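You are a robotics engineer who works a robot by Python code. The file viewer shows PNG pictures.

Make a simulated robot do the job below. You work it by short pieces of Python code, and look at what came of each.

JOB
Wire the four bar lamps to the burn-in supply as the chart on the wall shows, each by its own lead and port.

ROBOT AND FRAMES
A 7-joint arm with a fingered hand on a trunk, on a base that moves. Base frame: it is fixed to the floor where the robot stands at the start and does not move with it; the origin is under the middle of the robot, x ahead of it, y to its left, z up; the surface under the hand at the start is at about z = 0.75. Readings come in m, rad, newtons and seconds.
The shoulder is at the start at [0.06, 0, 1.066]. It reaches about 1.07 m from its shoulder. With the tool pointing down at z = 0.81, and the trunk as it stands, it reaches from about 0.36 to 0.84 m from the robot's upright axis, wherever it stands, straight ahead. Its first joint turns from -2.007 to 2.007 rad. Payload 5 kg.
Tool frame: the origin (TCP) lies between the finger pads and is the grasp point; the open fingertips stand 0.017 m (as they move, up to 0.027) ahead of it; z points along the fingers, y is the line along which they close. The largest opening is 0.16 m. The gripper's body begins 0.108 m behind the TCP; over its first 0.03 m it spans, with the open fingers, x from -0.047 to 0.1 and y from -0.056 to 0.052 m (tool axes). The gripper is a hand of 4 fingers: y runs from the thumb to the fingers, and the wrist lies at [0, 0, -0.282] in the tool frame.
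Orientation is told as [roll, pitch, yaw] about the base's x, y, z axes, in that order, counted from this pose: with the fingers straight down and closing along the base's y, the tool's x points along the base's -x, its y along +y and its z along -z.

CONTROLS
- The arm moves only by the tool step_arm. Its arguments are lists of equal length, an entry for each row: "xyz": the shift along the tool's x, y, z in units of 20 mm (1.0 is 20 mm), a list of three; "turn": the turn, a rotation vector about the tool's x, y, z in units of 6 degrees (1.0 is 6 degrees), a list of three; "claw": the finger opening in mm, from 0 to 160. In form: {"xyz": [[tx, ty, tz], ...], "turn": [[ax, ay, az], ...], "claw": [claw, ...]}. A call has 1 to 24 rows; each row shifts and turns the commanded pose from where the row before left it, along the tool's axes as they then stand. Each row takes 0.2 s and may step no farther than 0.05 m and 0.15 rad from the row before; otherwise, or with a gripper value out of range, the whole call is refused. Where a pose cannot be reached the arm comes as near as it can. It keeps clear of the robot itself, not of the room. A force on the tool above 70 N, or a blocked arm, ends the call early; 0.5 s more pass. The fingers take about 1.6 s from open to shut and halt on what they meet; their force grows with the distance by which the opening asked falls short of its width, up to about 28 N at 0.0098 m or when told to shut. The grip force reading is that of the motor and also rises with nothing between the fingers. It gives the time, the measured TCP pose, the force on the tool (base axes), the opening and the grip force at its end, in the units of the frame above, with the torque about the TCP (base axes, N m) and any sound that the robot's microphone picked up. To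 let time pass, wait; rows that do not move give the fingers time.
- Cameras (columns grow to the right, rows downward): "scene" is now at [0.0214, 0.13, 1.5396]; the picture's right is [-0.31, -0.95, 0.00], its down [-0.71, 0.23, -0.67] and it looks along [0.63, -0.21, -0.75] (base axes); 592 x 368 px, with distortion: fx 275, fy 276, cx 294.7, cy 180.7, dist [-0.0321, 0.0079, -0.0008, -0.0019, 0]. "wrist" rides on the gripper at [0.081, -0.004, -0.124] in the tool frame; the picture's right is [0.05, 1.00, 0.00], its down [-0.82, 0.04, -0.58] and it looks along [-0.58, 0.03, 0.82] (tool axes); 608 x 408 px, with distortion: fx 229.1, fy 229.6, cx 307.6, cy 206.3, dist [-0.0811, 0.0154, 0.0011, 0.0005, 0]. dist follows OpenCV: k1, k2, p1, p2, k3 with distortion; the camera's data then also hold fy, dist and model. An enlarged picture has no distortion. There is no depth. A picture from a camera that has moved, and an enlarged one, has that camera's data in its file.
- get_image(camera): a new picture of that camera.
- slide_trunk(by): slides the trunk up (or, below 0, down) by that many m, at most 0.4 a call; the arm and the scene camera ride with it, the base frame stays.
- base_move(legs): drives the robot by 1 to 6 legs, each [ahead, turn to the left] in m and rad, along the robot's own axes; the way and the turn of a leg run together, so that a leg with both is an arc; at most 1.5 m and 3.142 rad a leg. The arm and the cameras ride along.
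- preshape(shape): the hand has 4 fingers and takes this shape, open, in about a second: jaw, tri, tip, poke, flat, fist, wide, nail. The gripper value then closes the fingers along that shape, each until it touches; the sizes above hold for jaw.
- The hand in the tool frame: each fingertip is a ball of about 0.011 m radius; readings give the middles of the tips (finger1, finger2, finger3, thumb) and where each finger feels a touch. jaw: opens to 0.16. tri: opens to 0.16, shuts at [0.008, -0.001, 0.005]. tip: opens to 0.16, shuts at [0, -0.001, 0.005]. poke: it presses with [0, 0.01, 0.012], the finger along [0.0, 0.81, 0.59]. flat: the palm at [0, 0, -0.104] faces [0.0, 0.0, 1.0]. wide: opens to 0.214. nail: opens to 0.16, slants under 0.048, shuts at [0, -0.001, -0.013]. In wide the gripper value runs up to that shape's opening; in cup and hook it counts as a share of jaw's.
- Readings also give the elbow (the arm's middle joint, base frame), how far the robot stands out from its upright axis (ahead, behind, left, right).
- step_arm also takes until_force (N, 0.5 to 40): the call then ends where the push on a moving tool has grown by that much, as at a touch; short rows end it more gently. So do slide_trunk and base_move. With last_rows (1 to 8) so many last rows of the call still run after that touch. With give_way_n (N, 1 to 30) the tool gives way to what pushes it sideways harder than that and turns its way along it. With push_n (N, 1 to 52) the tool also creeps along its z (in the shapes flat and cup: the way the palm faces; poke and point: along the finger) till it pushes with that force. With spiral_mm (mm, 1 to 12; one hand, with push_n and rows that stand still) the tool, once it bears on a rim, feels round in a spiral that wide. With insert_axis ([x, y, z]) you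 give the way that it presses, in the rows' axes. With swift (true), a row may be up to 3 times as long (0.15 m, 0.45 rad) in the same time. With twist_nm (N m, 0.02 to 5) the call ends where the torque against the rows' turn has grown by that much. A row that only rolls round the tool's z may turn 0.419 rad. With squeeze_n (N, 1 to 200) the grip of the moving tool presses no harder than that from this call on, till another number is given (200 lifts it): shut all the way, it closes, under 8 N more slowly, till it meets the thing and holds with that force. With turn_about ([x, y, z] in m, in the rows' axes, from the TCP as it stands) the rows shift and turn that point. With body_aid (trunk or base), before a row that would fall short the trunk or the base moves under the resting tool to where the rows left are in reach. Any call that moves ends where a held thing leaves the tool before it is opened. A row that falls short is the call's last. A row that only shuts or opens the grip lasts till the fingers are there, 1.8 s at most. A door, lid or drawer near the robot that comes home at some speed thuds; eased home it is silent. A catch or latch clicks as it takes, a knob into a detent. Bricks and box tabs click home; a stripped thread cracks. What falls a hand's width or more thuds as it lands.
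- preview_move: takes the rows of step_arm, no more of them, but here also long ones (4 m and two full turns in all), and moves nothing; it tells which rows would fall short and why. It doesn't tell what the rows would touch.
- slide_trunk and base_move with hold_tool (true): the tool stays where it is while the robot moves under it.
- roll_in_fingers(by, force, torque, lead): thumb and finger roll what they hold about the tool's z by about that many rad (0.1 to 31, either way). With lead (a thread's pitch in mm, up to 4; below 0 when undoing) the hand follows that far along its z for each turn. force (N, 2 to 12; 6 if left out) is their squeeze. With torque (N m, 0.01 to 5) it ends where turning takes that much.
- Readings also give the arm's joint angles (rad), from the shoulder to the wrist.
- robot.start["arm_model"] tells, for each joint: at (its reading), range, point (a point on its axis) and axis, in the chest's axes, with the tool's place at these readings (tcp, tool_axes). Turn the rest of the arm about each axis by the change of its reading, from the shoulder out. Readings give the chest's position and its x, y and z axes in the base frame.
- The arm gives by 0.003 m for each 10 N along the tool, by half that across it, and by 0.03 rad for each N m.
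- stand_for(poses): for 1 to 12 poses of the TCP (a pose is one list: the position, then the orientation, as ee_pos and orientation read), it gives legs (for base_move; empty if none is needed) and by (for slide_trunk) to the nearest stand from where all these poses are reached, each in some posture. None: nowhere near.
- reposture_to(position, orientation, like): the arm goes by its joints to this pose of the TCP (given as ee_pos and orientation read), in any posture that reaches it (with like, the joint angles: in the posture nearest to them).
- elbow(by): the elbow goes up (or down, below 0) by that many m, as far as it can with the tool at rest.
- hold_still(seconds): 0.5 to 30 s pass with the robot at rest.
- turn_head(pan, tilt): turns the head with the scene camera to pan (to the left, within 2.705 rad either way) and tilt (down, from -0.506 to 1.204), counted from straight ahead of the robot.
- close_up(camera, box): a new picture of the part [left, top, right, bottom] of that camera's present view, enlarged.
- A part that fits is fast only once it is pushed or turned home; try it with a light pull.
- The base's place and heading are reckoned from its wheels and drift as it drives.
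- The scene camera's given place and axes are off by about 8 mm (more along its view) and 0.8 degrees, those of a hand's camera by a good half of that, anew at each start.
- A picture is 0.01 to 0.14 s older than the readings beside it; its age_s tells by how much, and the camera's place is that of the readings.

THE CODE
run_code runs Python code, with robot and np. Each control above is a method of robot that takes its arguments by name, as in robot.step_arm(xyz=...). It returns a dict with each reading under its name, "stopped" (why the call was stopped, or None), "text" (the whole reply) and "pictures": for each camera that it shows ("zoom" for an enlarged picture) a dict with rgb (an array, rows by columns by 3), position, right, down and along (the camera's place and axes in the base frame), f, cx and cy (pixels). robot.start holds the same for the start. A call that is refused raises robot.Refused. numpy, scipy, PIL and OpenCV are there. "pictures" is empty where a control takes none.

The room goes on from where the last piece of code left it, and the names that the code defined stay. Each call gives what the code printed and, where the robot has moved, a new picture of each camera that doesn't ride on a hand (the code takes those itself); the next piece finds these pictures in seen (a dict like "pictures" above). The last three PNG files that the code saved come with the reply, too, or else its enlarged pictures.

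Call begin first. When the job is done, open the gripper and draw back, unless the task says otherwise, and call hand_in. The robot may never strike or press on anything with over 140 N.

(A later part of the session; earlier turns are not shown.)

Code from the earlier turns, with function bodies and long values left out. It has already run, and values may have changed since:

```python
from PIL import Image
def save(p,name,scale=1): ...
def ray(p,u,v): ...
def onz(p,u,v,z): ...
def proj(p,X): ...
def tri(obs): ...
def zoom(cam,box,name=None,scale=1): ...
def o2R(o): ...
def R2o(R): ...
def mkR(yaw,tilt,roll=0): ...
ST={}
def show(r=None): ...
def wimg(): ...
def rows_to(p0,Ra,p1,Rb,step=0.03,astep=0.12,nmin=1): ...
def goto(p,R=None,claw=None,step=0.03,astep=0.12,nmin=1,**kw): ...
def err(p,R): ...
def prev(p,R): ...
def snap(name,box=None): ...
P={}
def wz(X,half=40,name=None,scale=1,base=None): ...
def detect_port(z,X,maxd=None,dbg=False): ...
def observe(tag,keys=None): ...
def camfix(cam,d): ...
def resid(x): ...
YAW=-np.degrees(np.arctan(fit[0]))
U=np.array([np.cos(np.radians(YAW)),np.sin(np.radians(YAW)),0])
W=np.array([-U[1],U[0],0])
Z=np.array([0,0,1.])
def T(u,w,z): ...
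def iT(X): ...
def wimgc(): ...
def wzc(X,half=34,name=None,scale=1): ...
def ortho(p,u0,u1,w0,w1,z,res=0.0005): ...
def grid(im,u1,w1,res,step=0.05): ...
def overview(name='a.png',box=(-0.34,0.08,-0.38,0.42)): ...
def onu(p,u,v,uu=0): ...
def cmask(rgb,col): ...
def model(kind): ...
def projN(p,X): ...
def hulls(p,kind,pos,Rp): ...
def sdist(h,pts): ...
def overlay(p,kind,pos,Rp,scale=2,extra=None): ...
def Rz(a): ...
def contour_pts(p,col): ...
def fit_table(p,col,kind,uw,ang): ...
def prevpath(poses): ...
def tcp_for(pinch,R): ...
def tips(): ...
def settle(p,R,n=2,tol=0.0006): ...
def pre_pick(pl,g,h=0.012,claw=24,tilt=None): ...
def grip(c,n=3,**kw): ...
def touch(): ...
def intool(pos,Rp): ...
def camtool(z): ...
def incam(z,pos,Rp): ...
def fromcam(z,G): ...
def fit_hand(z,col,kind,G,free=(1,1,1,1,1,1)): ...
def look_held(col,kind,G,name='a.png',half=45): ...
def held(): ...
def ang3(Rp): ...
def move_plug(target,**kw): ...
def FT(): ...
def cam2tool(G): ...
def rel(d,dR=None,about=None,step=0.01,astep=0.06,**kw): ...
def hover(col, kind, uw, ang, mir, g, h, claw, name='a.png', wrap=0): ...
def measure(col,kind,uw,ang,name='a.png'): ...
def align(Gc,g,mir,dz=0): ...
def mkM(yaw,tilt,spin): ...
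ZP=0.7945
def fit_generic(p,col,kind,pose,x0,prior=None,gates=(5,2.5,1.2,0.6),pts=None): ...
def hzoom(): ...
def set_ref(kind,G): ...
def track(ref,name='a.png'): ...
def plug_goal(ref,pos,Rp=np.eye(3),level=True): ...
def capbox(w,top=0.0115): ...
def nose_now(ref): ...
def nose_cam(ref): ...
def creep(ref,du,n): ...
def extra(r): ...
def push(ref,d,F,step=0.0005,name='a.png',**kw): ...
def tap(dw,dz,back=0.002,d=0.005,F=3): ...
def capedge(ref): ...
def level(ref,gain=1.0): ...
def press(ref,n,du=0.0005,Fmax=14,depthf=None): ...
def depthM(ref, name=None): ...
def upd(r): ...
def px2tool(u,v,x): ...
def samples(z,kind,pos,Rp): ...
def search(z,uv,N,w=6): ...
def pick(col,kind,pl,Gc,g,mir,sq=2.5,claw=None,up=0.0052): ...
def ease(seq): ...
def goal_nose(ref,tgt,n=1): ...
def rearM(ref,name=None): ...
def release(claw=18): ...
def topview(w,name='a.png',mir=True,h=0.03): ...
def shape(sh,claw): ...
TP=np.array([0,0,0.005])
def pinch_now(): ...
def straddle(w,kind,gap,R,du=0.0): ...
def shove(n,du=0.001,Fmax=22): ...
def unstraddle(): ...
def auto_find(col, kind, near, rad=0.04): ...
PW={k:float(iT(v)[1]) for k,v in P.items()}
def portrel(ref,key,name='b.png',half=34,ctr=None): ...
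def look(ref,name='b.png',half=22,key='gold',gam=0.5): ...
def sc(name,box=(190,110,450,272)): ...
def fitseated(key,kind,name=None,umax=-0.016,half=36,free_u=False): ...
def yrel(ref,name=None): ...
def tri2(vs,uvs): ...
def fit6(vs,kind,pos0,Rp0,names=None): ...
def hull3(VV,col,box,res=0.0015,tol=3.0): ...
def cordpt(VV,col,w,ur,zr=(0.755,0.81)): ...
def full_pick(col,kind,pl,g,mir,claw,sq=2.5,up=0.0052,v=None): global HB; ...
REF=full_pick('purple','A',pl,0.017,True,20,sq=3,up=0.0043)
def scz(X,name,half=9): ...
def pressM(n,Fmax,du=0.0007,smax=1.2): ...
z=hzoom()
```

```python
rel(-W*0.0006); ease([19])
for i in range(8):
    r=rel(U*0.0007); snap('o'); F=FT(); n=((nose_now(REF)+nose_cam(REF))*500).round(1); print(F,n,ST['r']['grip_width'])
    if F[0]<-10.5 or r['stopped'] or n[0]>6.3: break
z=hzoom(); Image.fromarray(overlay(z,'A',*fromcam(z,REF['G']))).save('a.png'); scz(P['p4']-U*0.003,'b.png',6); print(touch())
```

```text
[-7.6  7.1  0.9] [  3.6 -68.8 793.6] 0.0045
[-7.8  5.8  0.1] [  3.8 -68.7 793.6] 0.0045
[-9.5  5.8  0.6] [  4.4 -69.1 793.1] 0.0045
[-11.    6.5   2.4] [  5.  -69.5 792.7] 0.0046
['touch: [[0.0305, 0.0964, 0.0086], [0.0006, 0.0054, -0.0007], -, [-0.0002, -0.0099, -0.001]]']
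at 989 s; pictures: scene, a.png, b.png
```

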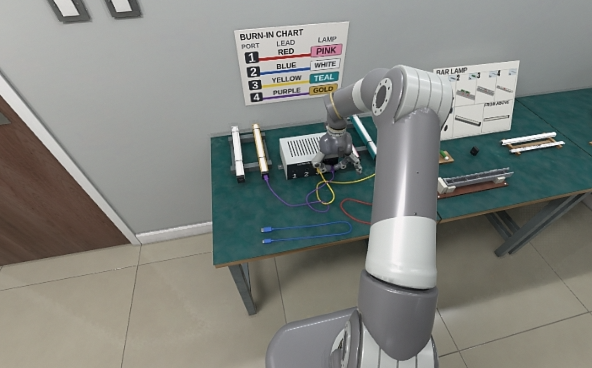

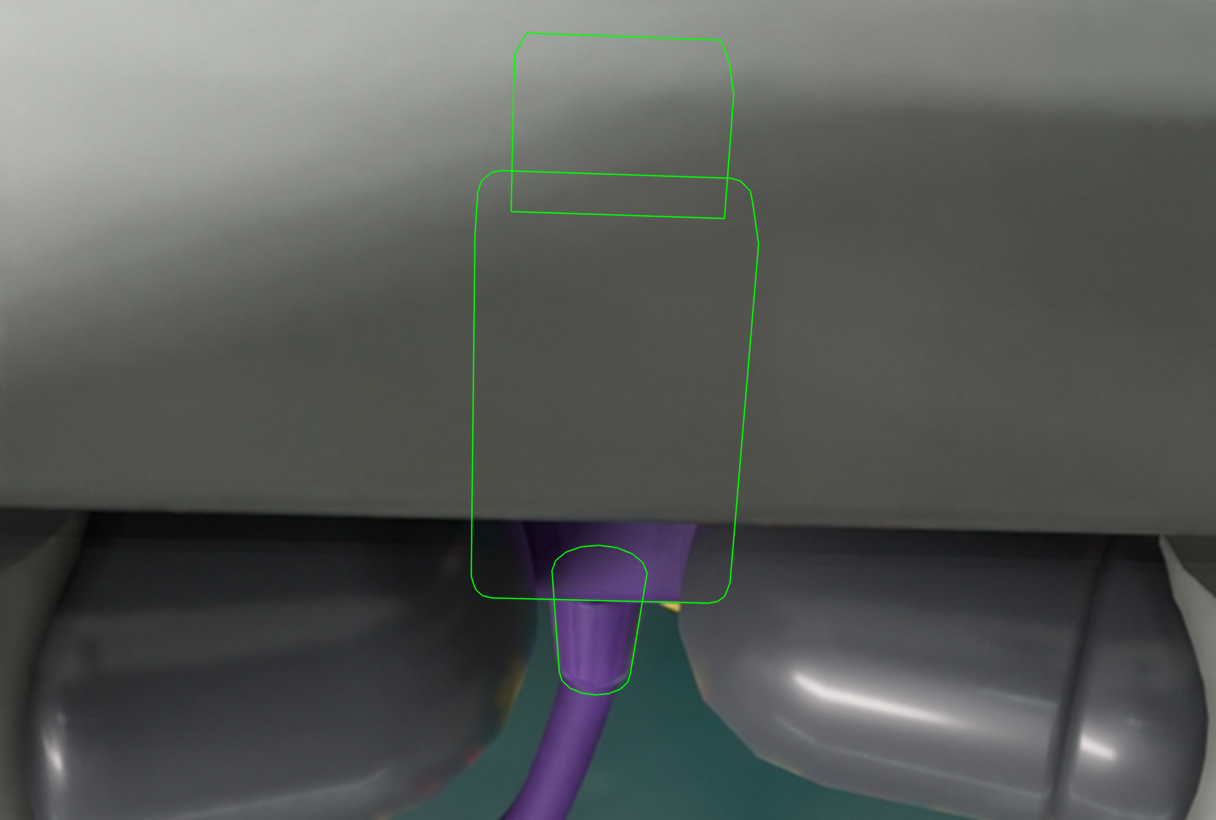

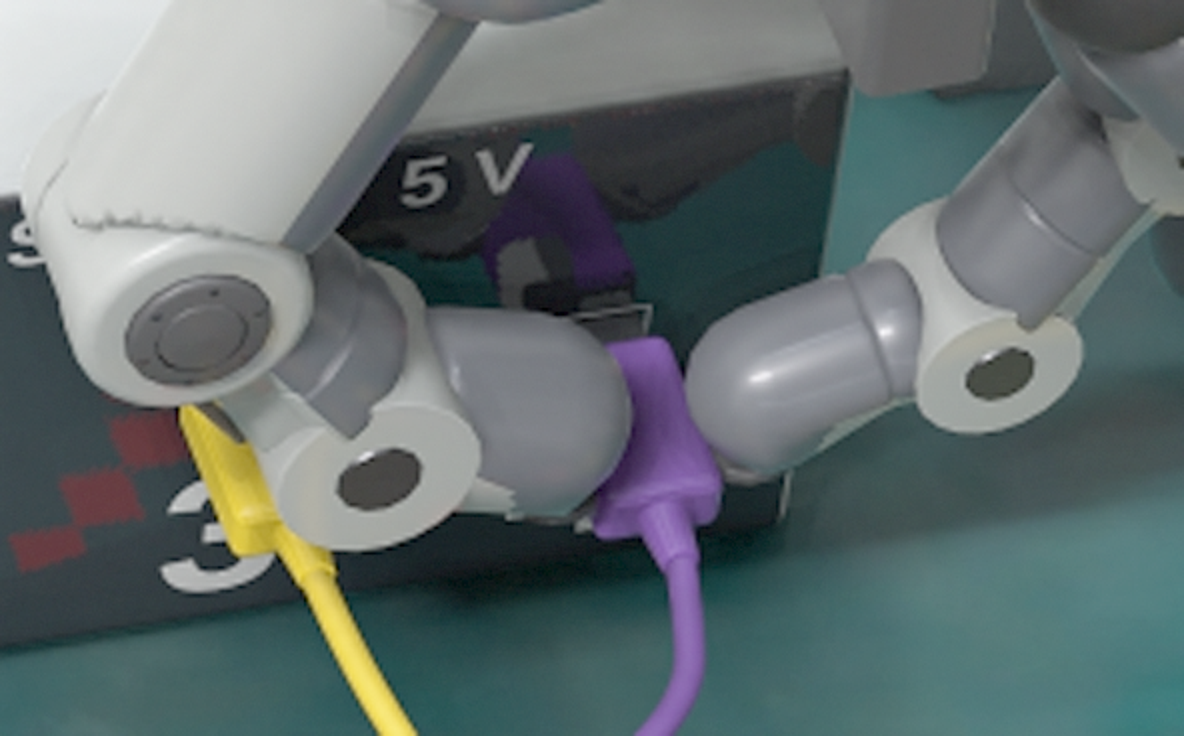

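```python
rel(Z*0.0009); snap('o'); print(FT())
for i in range(4):
    r=rel(U*0.0006); snap('o'); F=FT(); n=((nose_now(REF)+nose_cam(REF))*500).round(1); print(F,n,ST['r']['grip_width'])
    if F[0]<-12.5 or r['stopped'] or n[0]>6.6: break
z=hzoom(); Image.fromarray(overlay(z,'A',*fromcam(z,REF['G']))).save('a.png'); scz(P['p4']-U*0.003,'b.png',6); print(touch())
```

```text
[-10.5   5.7   1.1]
[-10.5   6.3   1.2] [  5.1 -69.4 792.8] 0.0045
[-10.4   6.1   0.8] [  5.2 -69.4 792.8] 0.0045
[-6.1  6.5  0.1] [  7.5 -70.3 793.9] 0.0041
['touch: [[0.0299, 0.0948, 0.009], [-0.0018, 0.0065, -0.0013], -, [-0.0016, -0.0096, -0.0015]]']
at 993 s; pictures: scene, a.png, b.png
```

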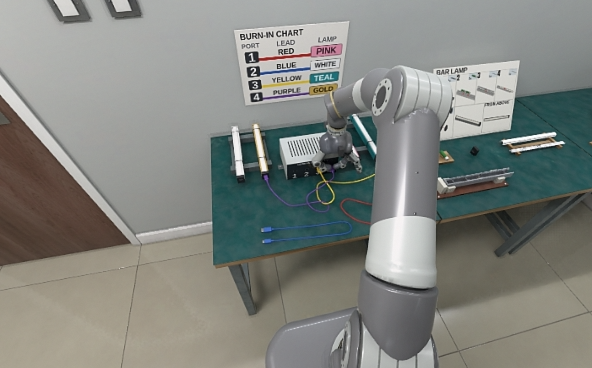

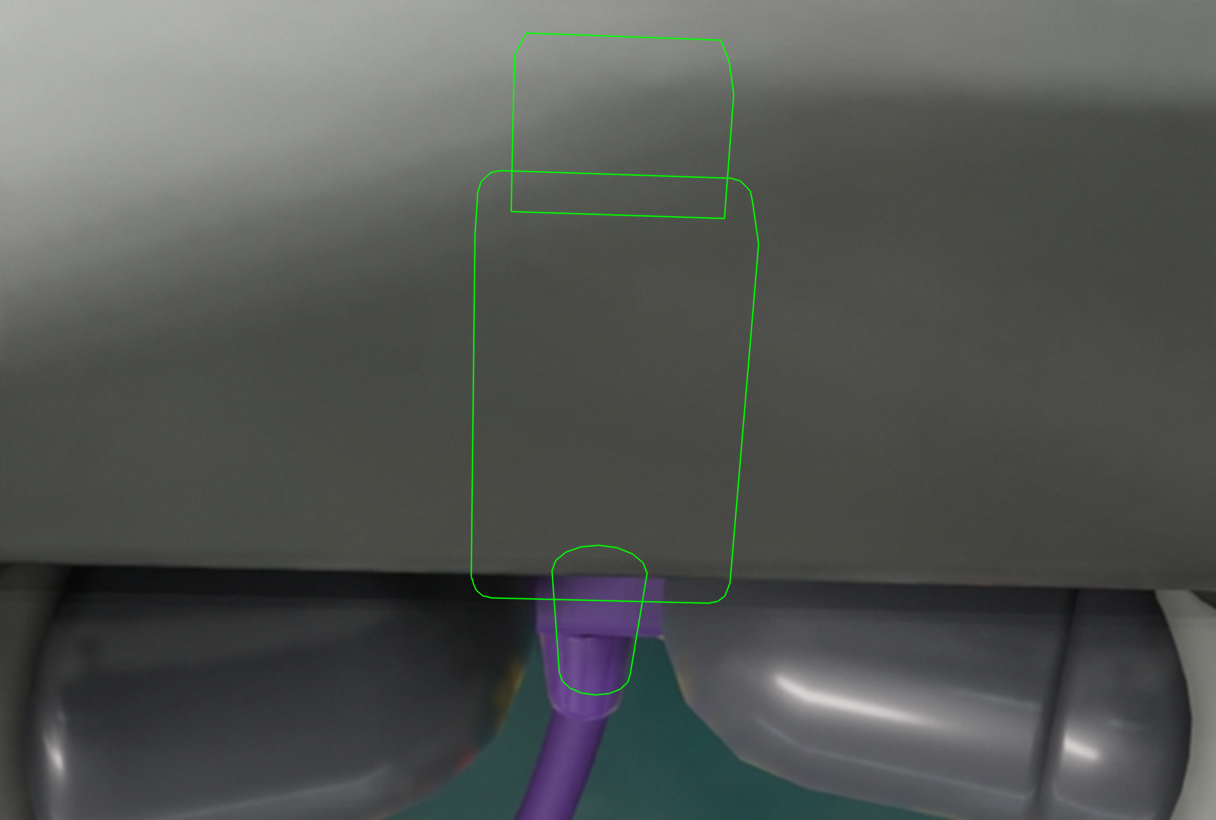

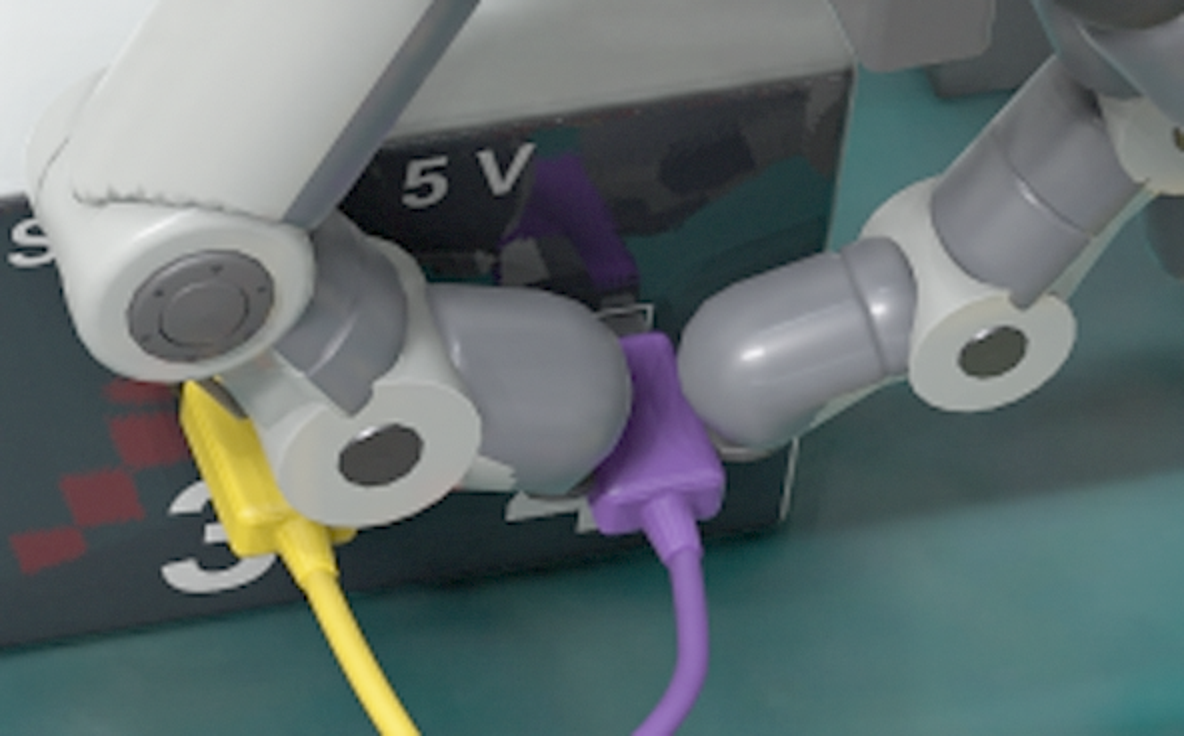

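```python
def wnow(): return float((nose_now(REF)[1]+nose_cam(REF)[1])/2)
rel(-U*0.0012); snap('o'); F0=FT(); print(F0,wnow())
Fw=6.5
for sq in (12,8,6,5,4.3,3.6,3):
    ease([sq]); snap('o'); F=FT(); w=wnow(); print(sq,F,round(w*1000,1),ST['r']['fingertips'][0],ST['r']['grip_width'])
    if w>PW['p4']+0.0008:
        rel(-W*min((w-PW['p4'])*1.2,0.003)); snap('o'); print('   ->',FT(),round(wnow()*1000,1))
    if FT()[1]>16: break
scz(P['p4']-U*0.003,'b.png',14)
```

```text
[-3.   6.  -1.2] -0.0703023064455284
12 [-3.4  6.5 -0.7] -70.3 [0.0298, 0.0851, 0.009] 0.0043
8 [-3.3  5.9 -0.8] -70.3 [0.0298, 0.0851, 0.009] 0.0044
6 [-3.3  6.6 -0.5] -70.2 [0.0298, 0.0851, 0.009] 0.0046
5 [-3.8  6.8 -1.4] -70.0 [0.0294, 0.0849, 0.0076] 0.005
4.3 [-3.3  7.  -0.8] -69.6 [0.0297, 0.0874, 0.0084] 0.005
3.6 [-3.4  8.3 -0.9] -69.5 [0.0297, 0.0874, 0.0084] 0.0052
3 [-2.7  9.4 -1. ] -68.2 [0.0299, 0.0873, 0.0074] 0.0057
   -> [-2.4  9.3 -1. ] -68.2
at 1004 s; pictures: scene, b.png
```

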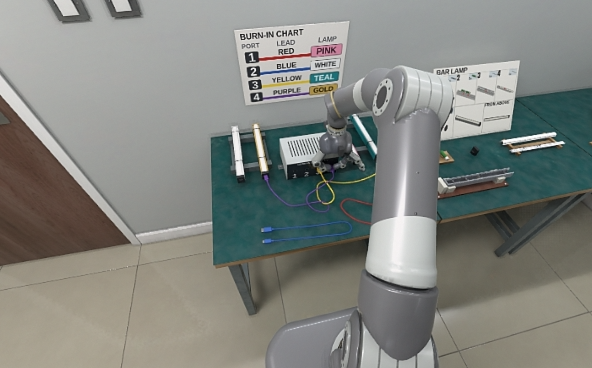

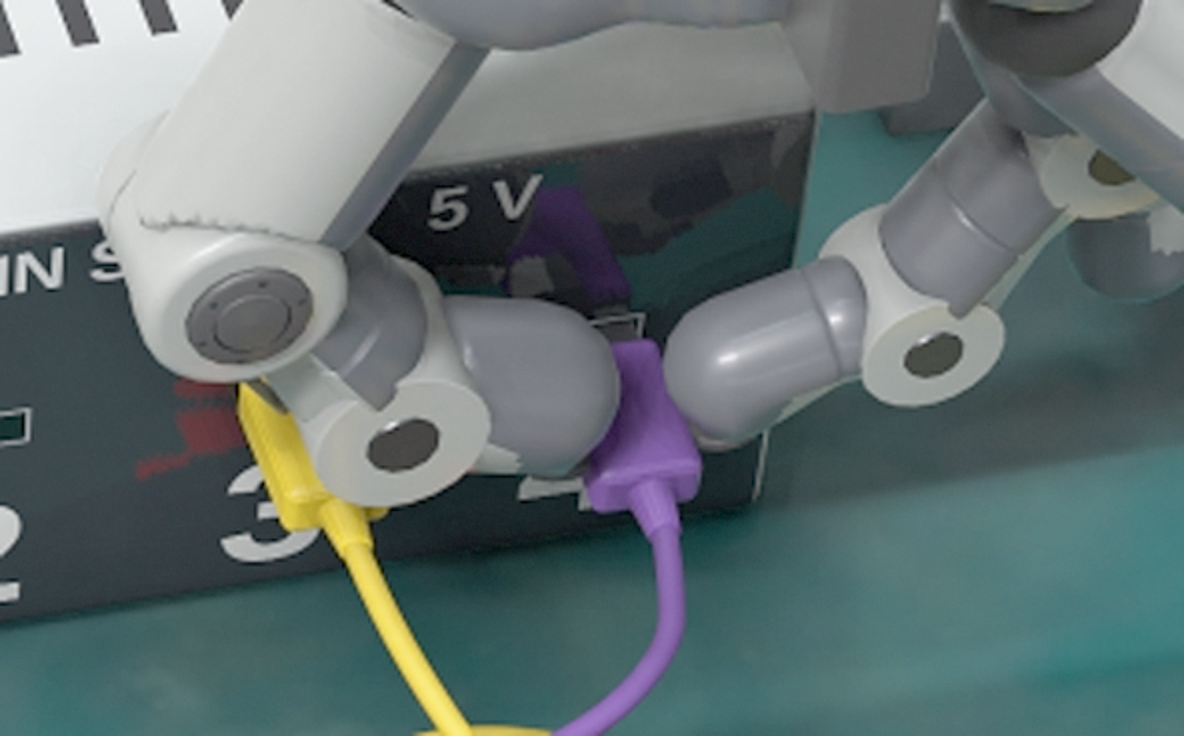

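```python
rel(-W*0.001)
for sq in (2.2,1.4):
    ease([sq]); snap('o'); F=FT(); w=wnow(); print(sq,F,round(w*1000,1),ST['r']['fingertips'][0],ST['r']['grip_width'])
    if w>PW['p4']+0.0008:
        rel(-W*min((w-PW['p4'])*1.2,0.003)); snap('o'); print('   ->',FT(),round(wnow()*1000,1))
grip(19,3); snap('o'); print('open',FT(),round(wnow()*1000,1),touch()); scz(P['p4']-U*0.003,'a.png',14)
rel(Z*0.012,step=0.003); snap('o'); print(FT(),touch())
rel(Z*0.014+W*0.014,step=0.003); snap('o'); print(FT(),touch())
rel(Z*0.03-U*0.015,step=0.006); snap('o'); print(FT(),touch()); scz(P['p4']-U*0.003,'b.png',14)
```

```text
2.2 [-4.2 13.1 -0.9] -68.5 [0.0299, 0.0873, 0.0074] 0.0059
1.4 [-4.7 14.7 -0.4] -67.8 [0.0297, 0.0877, 0.008] 0.0064
   -> [-6.2 15.4 -0.2] -67.9
open [-0.2  3.3  0.2] -63.4 ['touch: [[0.03, 0.102, 0.0072], -, -, [0.0011, -0.0331, -0.0032]]']
[ 0.3 13.3 -3.1] ['touch: [[0.027, 0.0976, 0.0154], -, -, -]']
[ 0.   0.1 -0.1] []
[-0.2  0.1 -0. ] []
at 1018 s; pictures: scene, a.png, b.png
```

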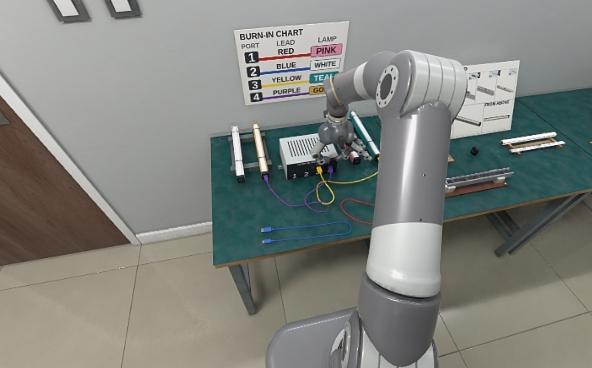

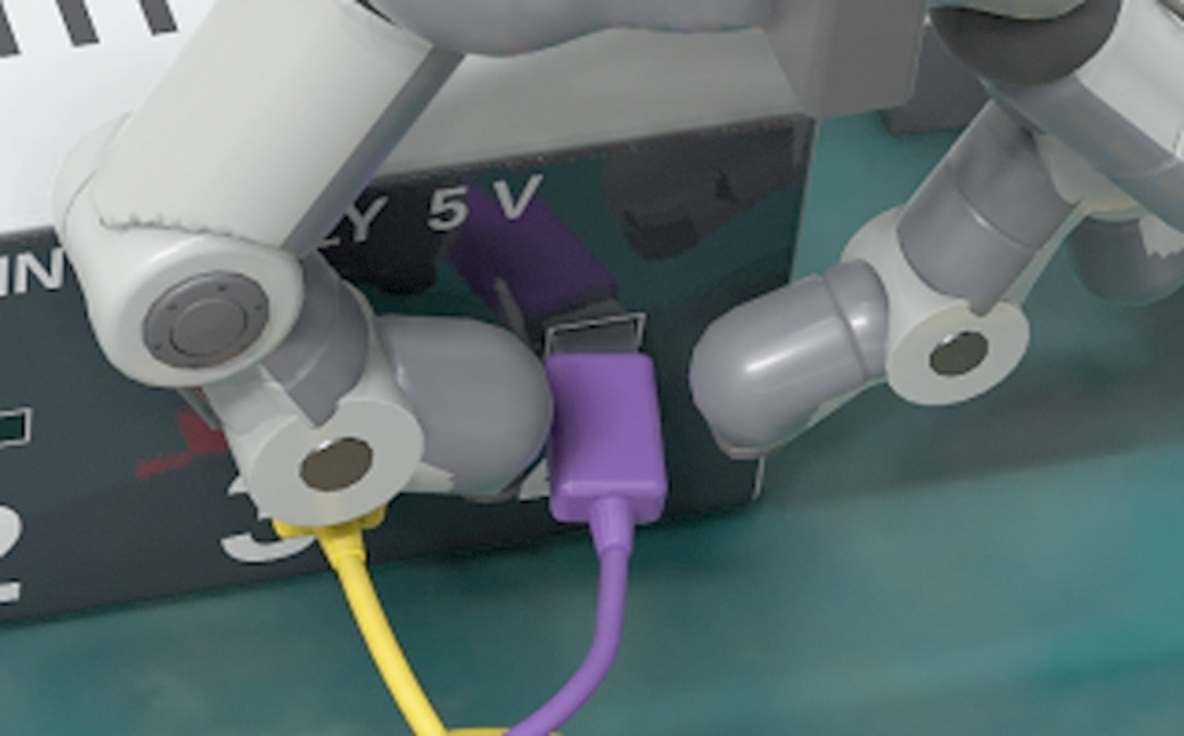

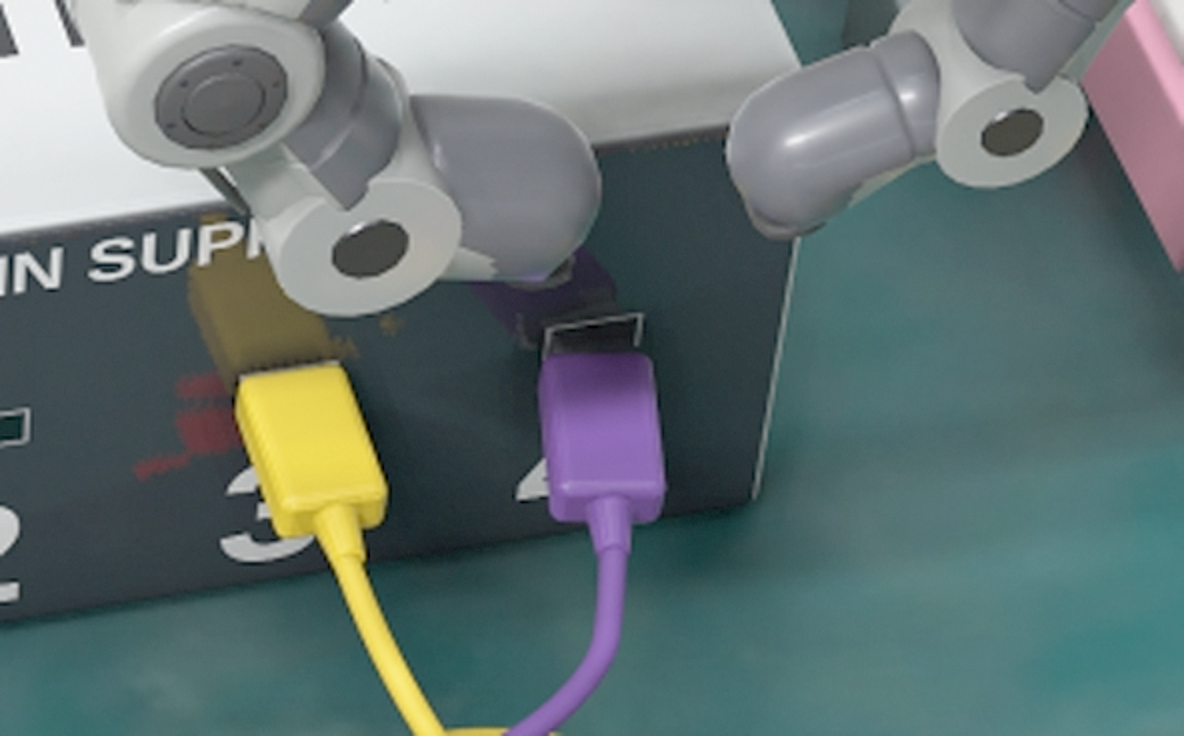

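```python
goto(T(-0.09,-0.06,0.90),mkR(YAW-180,0),step=0.02); shape('tip',60)
print(prevpath([(T(-0.10,-0.06,0.90),mkR(YAW-90,0)),(T(-0.06,-0.06,0.90),mkR(YAW,0)),(T(-0.03,-0.069,0.80),mkR(YAW,30))]))
goto(T(-0.12,-0.06,0.90),mkR(YAW-90,0),step=0.02,astep=0.14); snap('o'); z0=wzc(T(-0.02,-0.05,ZP),45)
goto(T(-0.03,-0.06,0.885),mkR(YAW,0),step=0.02,astep=0.14); snap('o'); z1=wzc(T(-0.02,-0.05,ZP),45)
goto(T(0.045,-0.06,0.875),mkR(YAW,0),step=0.02); snap('o'); z2=wzc(T(-0.02,-0.05,ZP),45)
pp,Rp=fit6([z1,z2],'A',T(-0.006,-0.068,ZP),Rz(np.radians(YAW-10)),['a.png','b.png']); save(z0,'c.png',2)
```

```text
[3, 6, 7]every row is in reach
fingertips at the last pose, as now bent (base frame): [[0.731, -0.09, 0.798], [0.759, -0.177, 0.794], [0.783, -0.094, 0.828], [0.75, -0.259, 0.796]]
fit [-0.0053 -0.0689  0.7968] [ 46.6  -0.5 -11.6] mad 0.29
at 1031 s; pictures: scene, a.png, b.png, c.png
```

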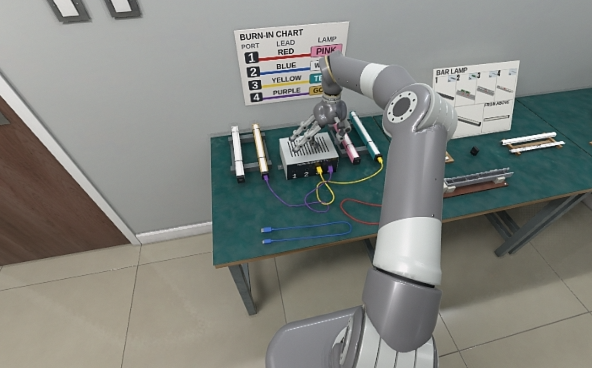

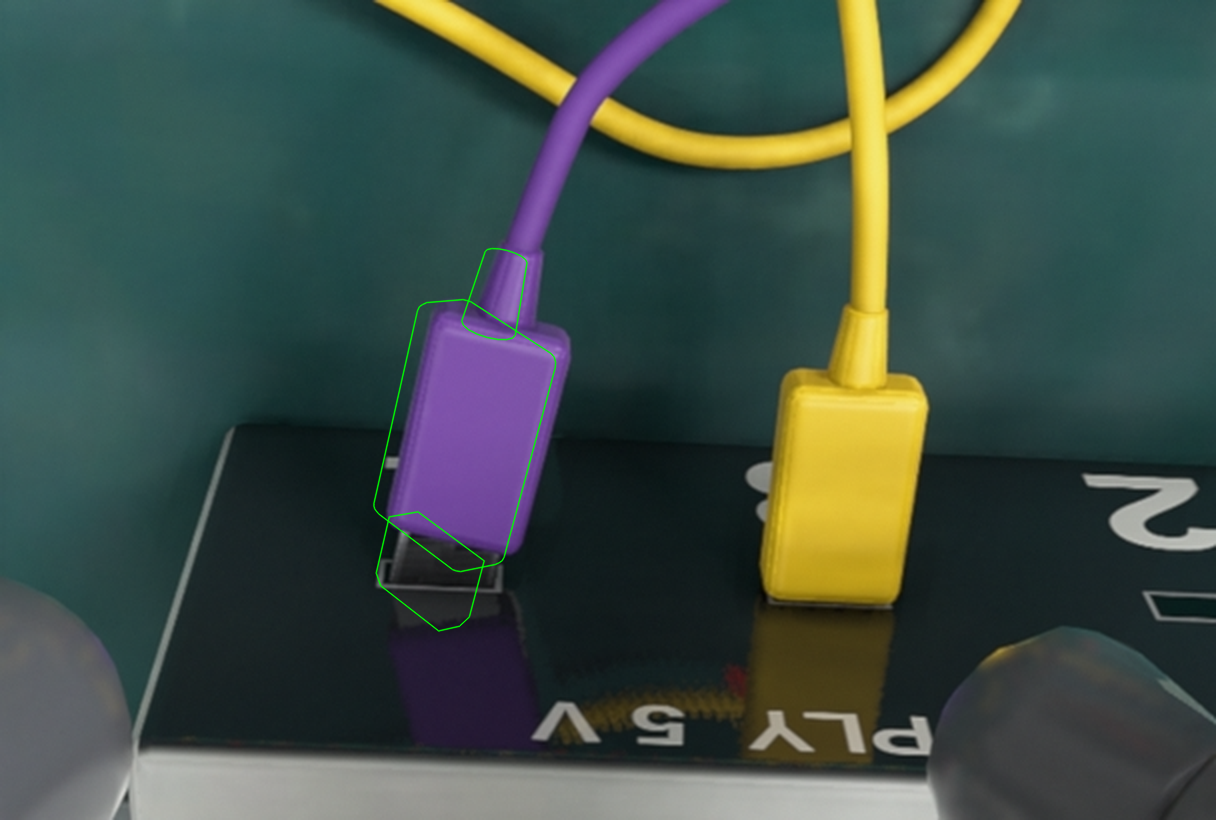

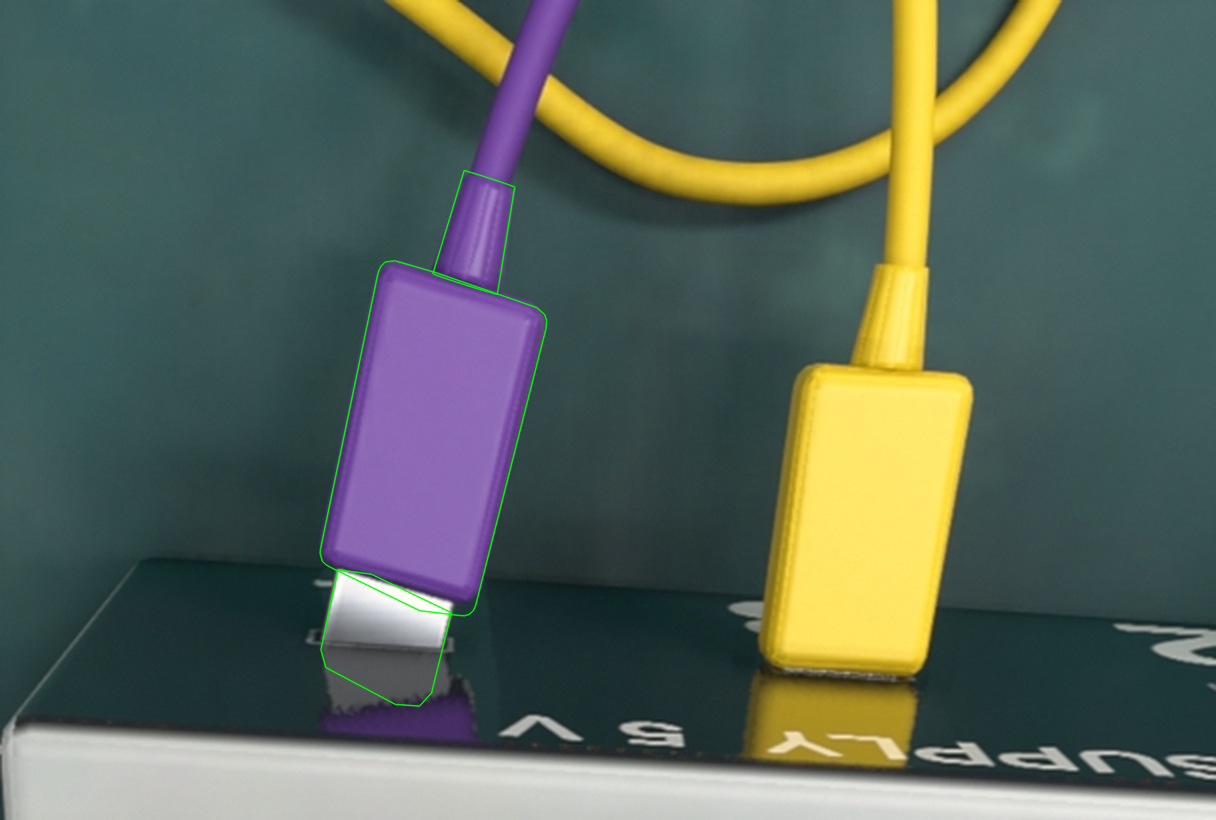

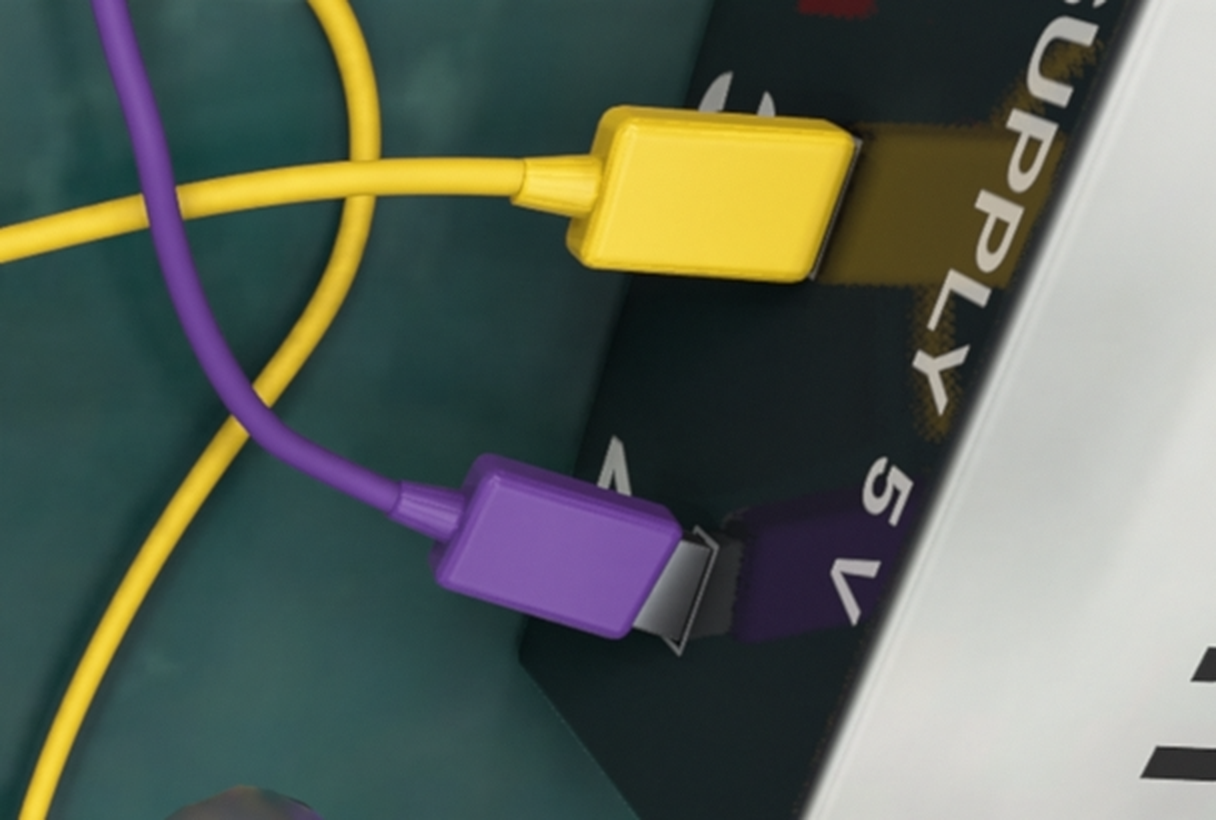

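```python
R30=mkR(YAW-4,30)
goto(T(-0.055,-0.06,0.875),R30,claw=11,step=0.015)
tgt=np.array([-0.046,-0.0605,ZP+0.025]); goto(T(*tgt)-R30@TP,R30,step=0.01); snap('o'); e=tgt-pinch_now()
rel(U*e[0]+W*e[1]+Z*(e[2]-0.012),step=0.004,until_force=2.5); snap('o'); print(pinch_now().round(4),FT(),touch()); look(REF,'a.png',half=45,key='p4')
```

```text
[-0.0458 -0.0597  0.8074] [-0.1  0.3  0.1] []
at 1037 s; pictures: scene, a.png
```

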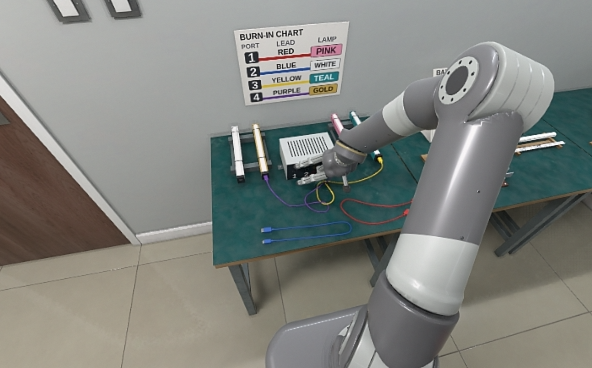

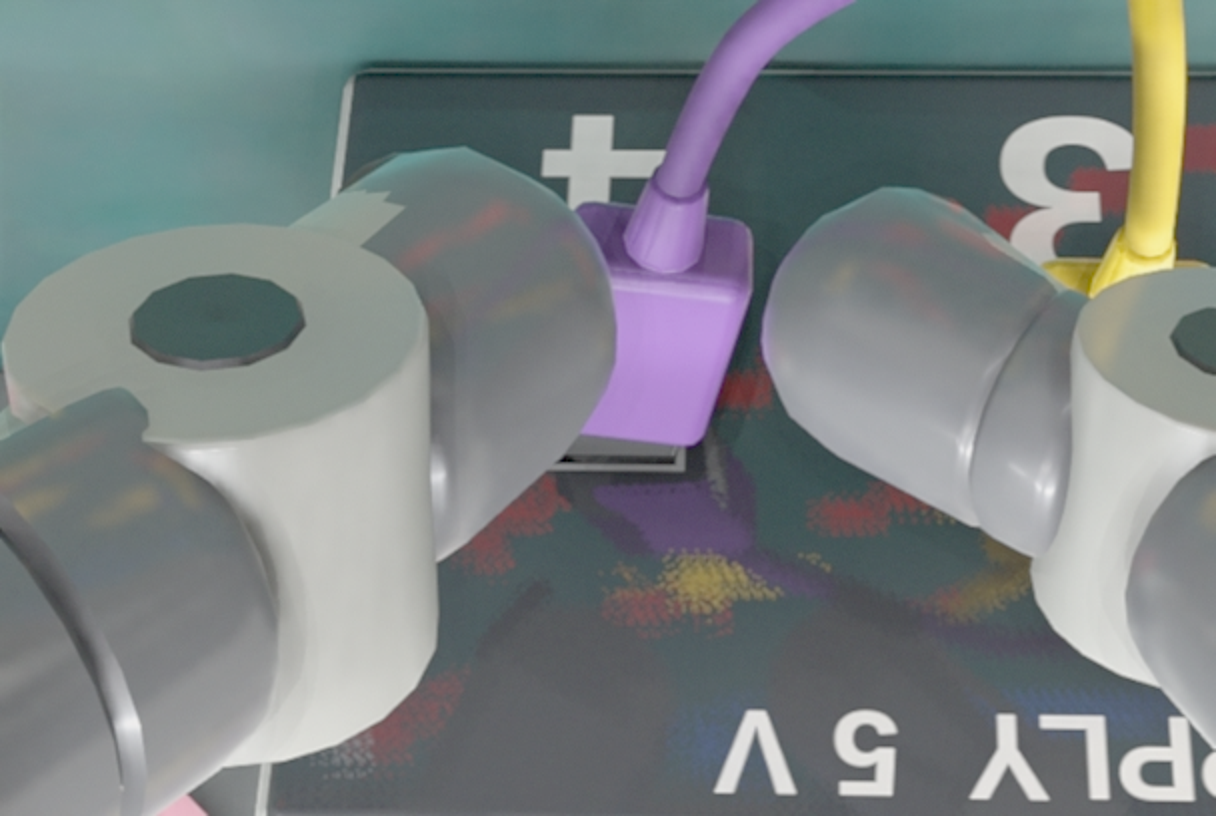

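```python
rel(-Z*0.013,step=0.003,until_force=2.5); grip(5,3); snap('o'); print(pinch_now().round(4),FT(),touch()); look(REF,'a.png',half=45,key='p4')
ax=U*0.98-W*0.2
for i in range(12):
    rel(ax*0.001); snap('o'); F=FT(); print(F,(pinch_now()*1000).round(1))
    if F[0]<-1.8: break
print(touch()); look(REF,'b.png',half=45,key='p4')
```

```text
[-0.0454 -0.0597  0.7944] [ 0.2 -0.3  0.1] []
[-0.  -0.1 -0.1] [-45.5 -59.8 794.9]
[-0.  -0.2 -0.2] [-45.2 -59.2 795. ]
[-0.3  0.1 -0.3] [-42.9 -60.  793.9]
[-0.1 -0.2 -0.1] [-42.2 -59.4 793.1]
[-1.2 -0.1 -0.2] [-41.3 -60.7 793.6]
[-2.3 -0.3  0.2] [-40.7 -60.9 794. ]
['touch: [-, -, -, [-0.0088, -0.0086, 0.0078]]']
at 1047 s; pictures: scene, a.png, b.png
```

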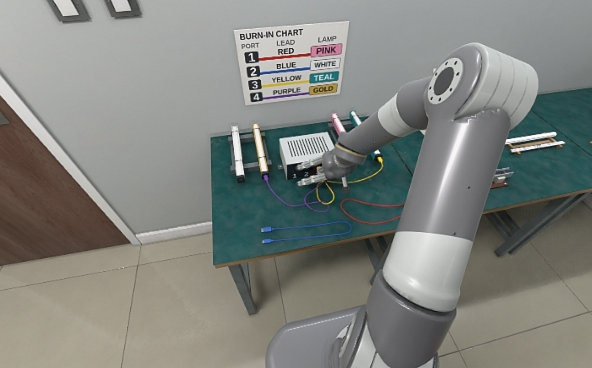

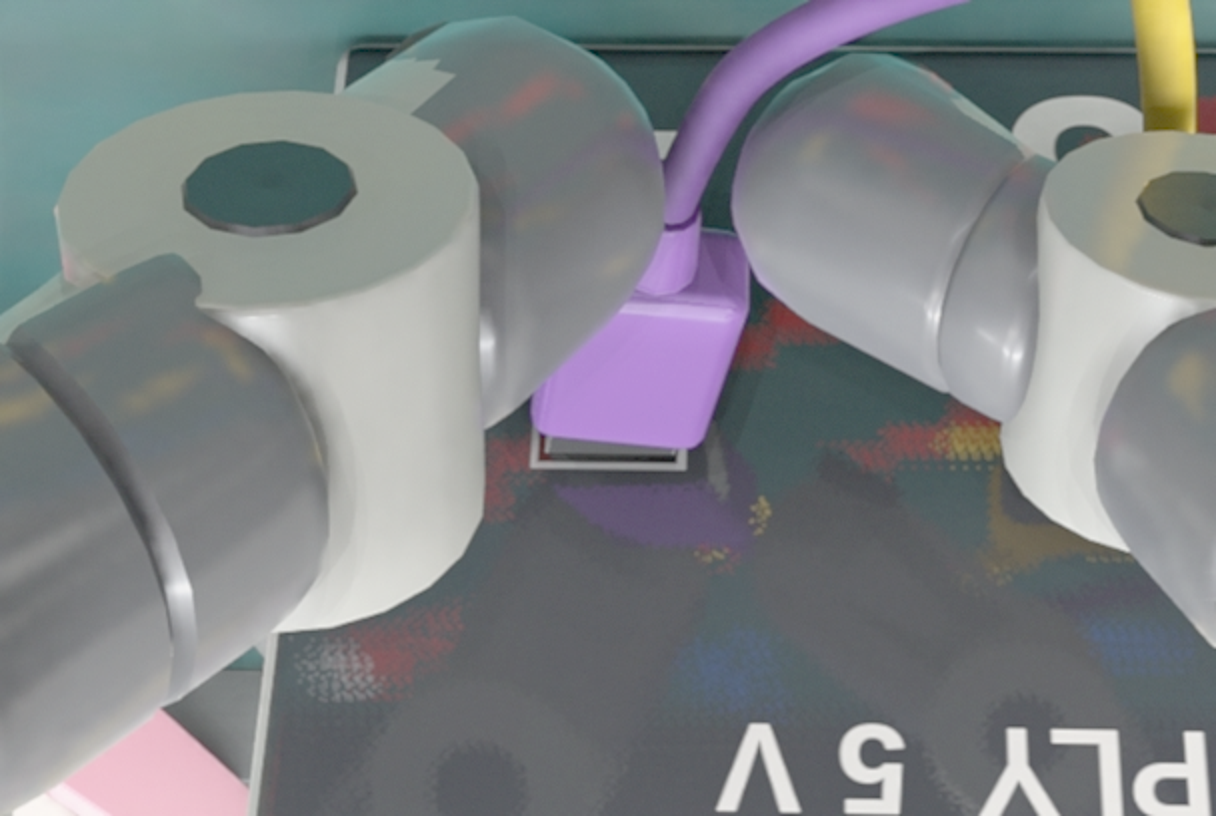

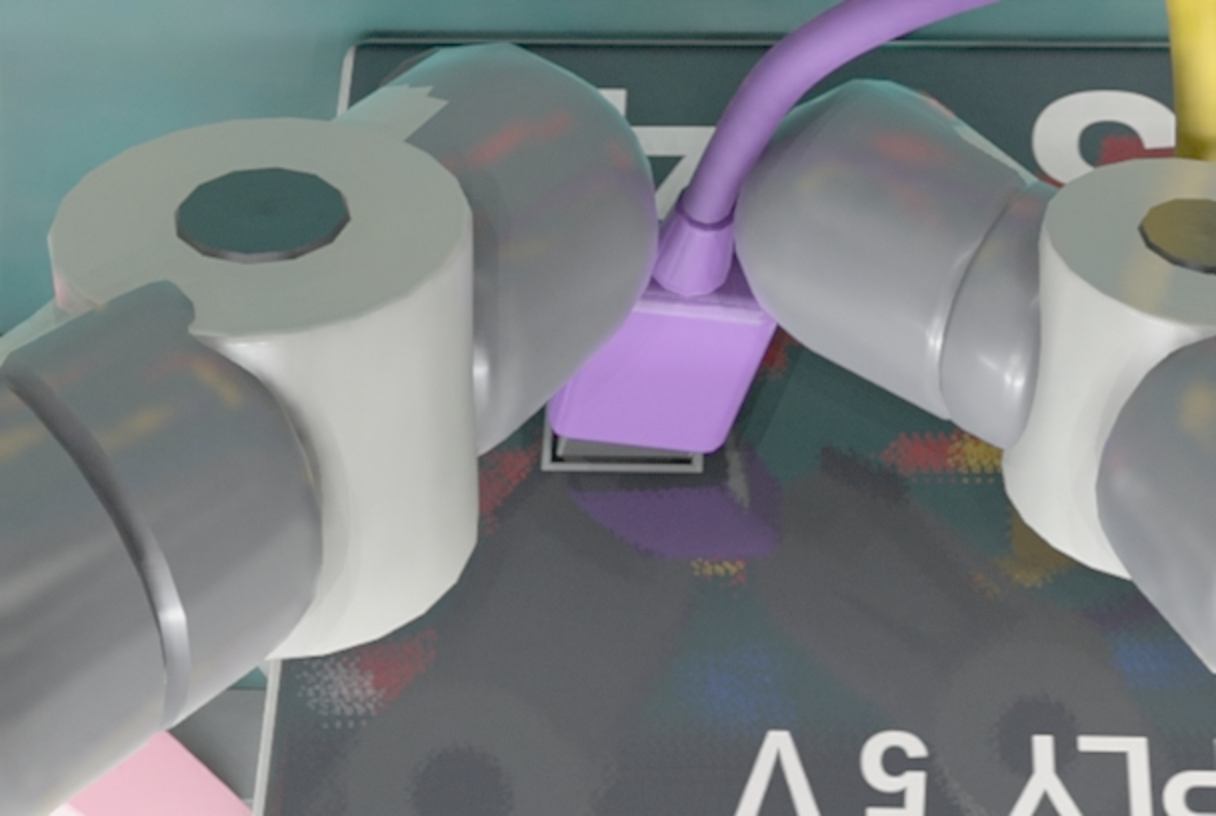

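```python
for i in range(7):
    F=FT(); rel(-W*0.0013+U*(0.0006 if F[0]>-3 else 0.0001)); snap('o'); F=FT(); print(F,(pinch_now()*1000).round(1))
    if i==3: look(REF,'a.png',half=45,key='p4')
    if abs(F[1])>4: break
print(touch()); look(REF,'b.png',half=45,key='p4')
```

```text
[-2.   0.2  0.3] [-39.  -62.4 794.4]
[-2.4  0.5 -0. ] [-39.1 -63.4 794.5]
[-4.3  0.8 -0.5] [-38.1 -65.3 794.1]
[-3.2  0.8 -0.1] [-38.2 -65.5 794.7]
[-5.4  1.2 -0.2] [-38.9 -66.  794.3]
[-5.3  1.4  0. ] [-39.6 -67.7 793.2]
[-5.2  2.1  0. ] [-38.9 -68.4 793.3]
['touch: [-, [-0.0073, 0.0092, 0.0087], -, [-0.0083, -0.0071, 0.0065]]']
at 1055 s; pictures: scene, a.png, b.png
```

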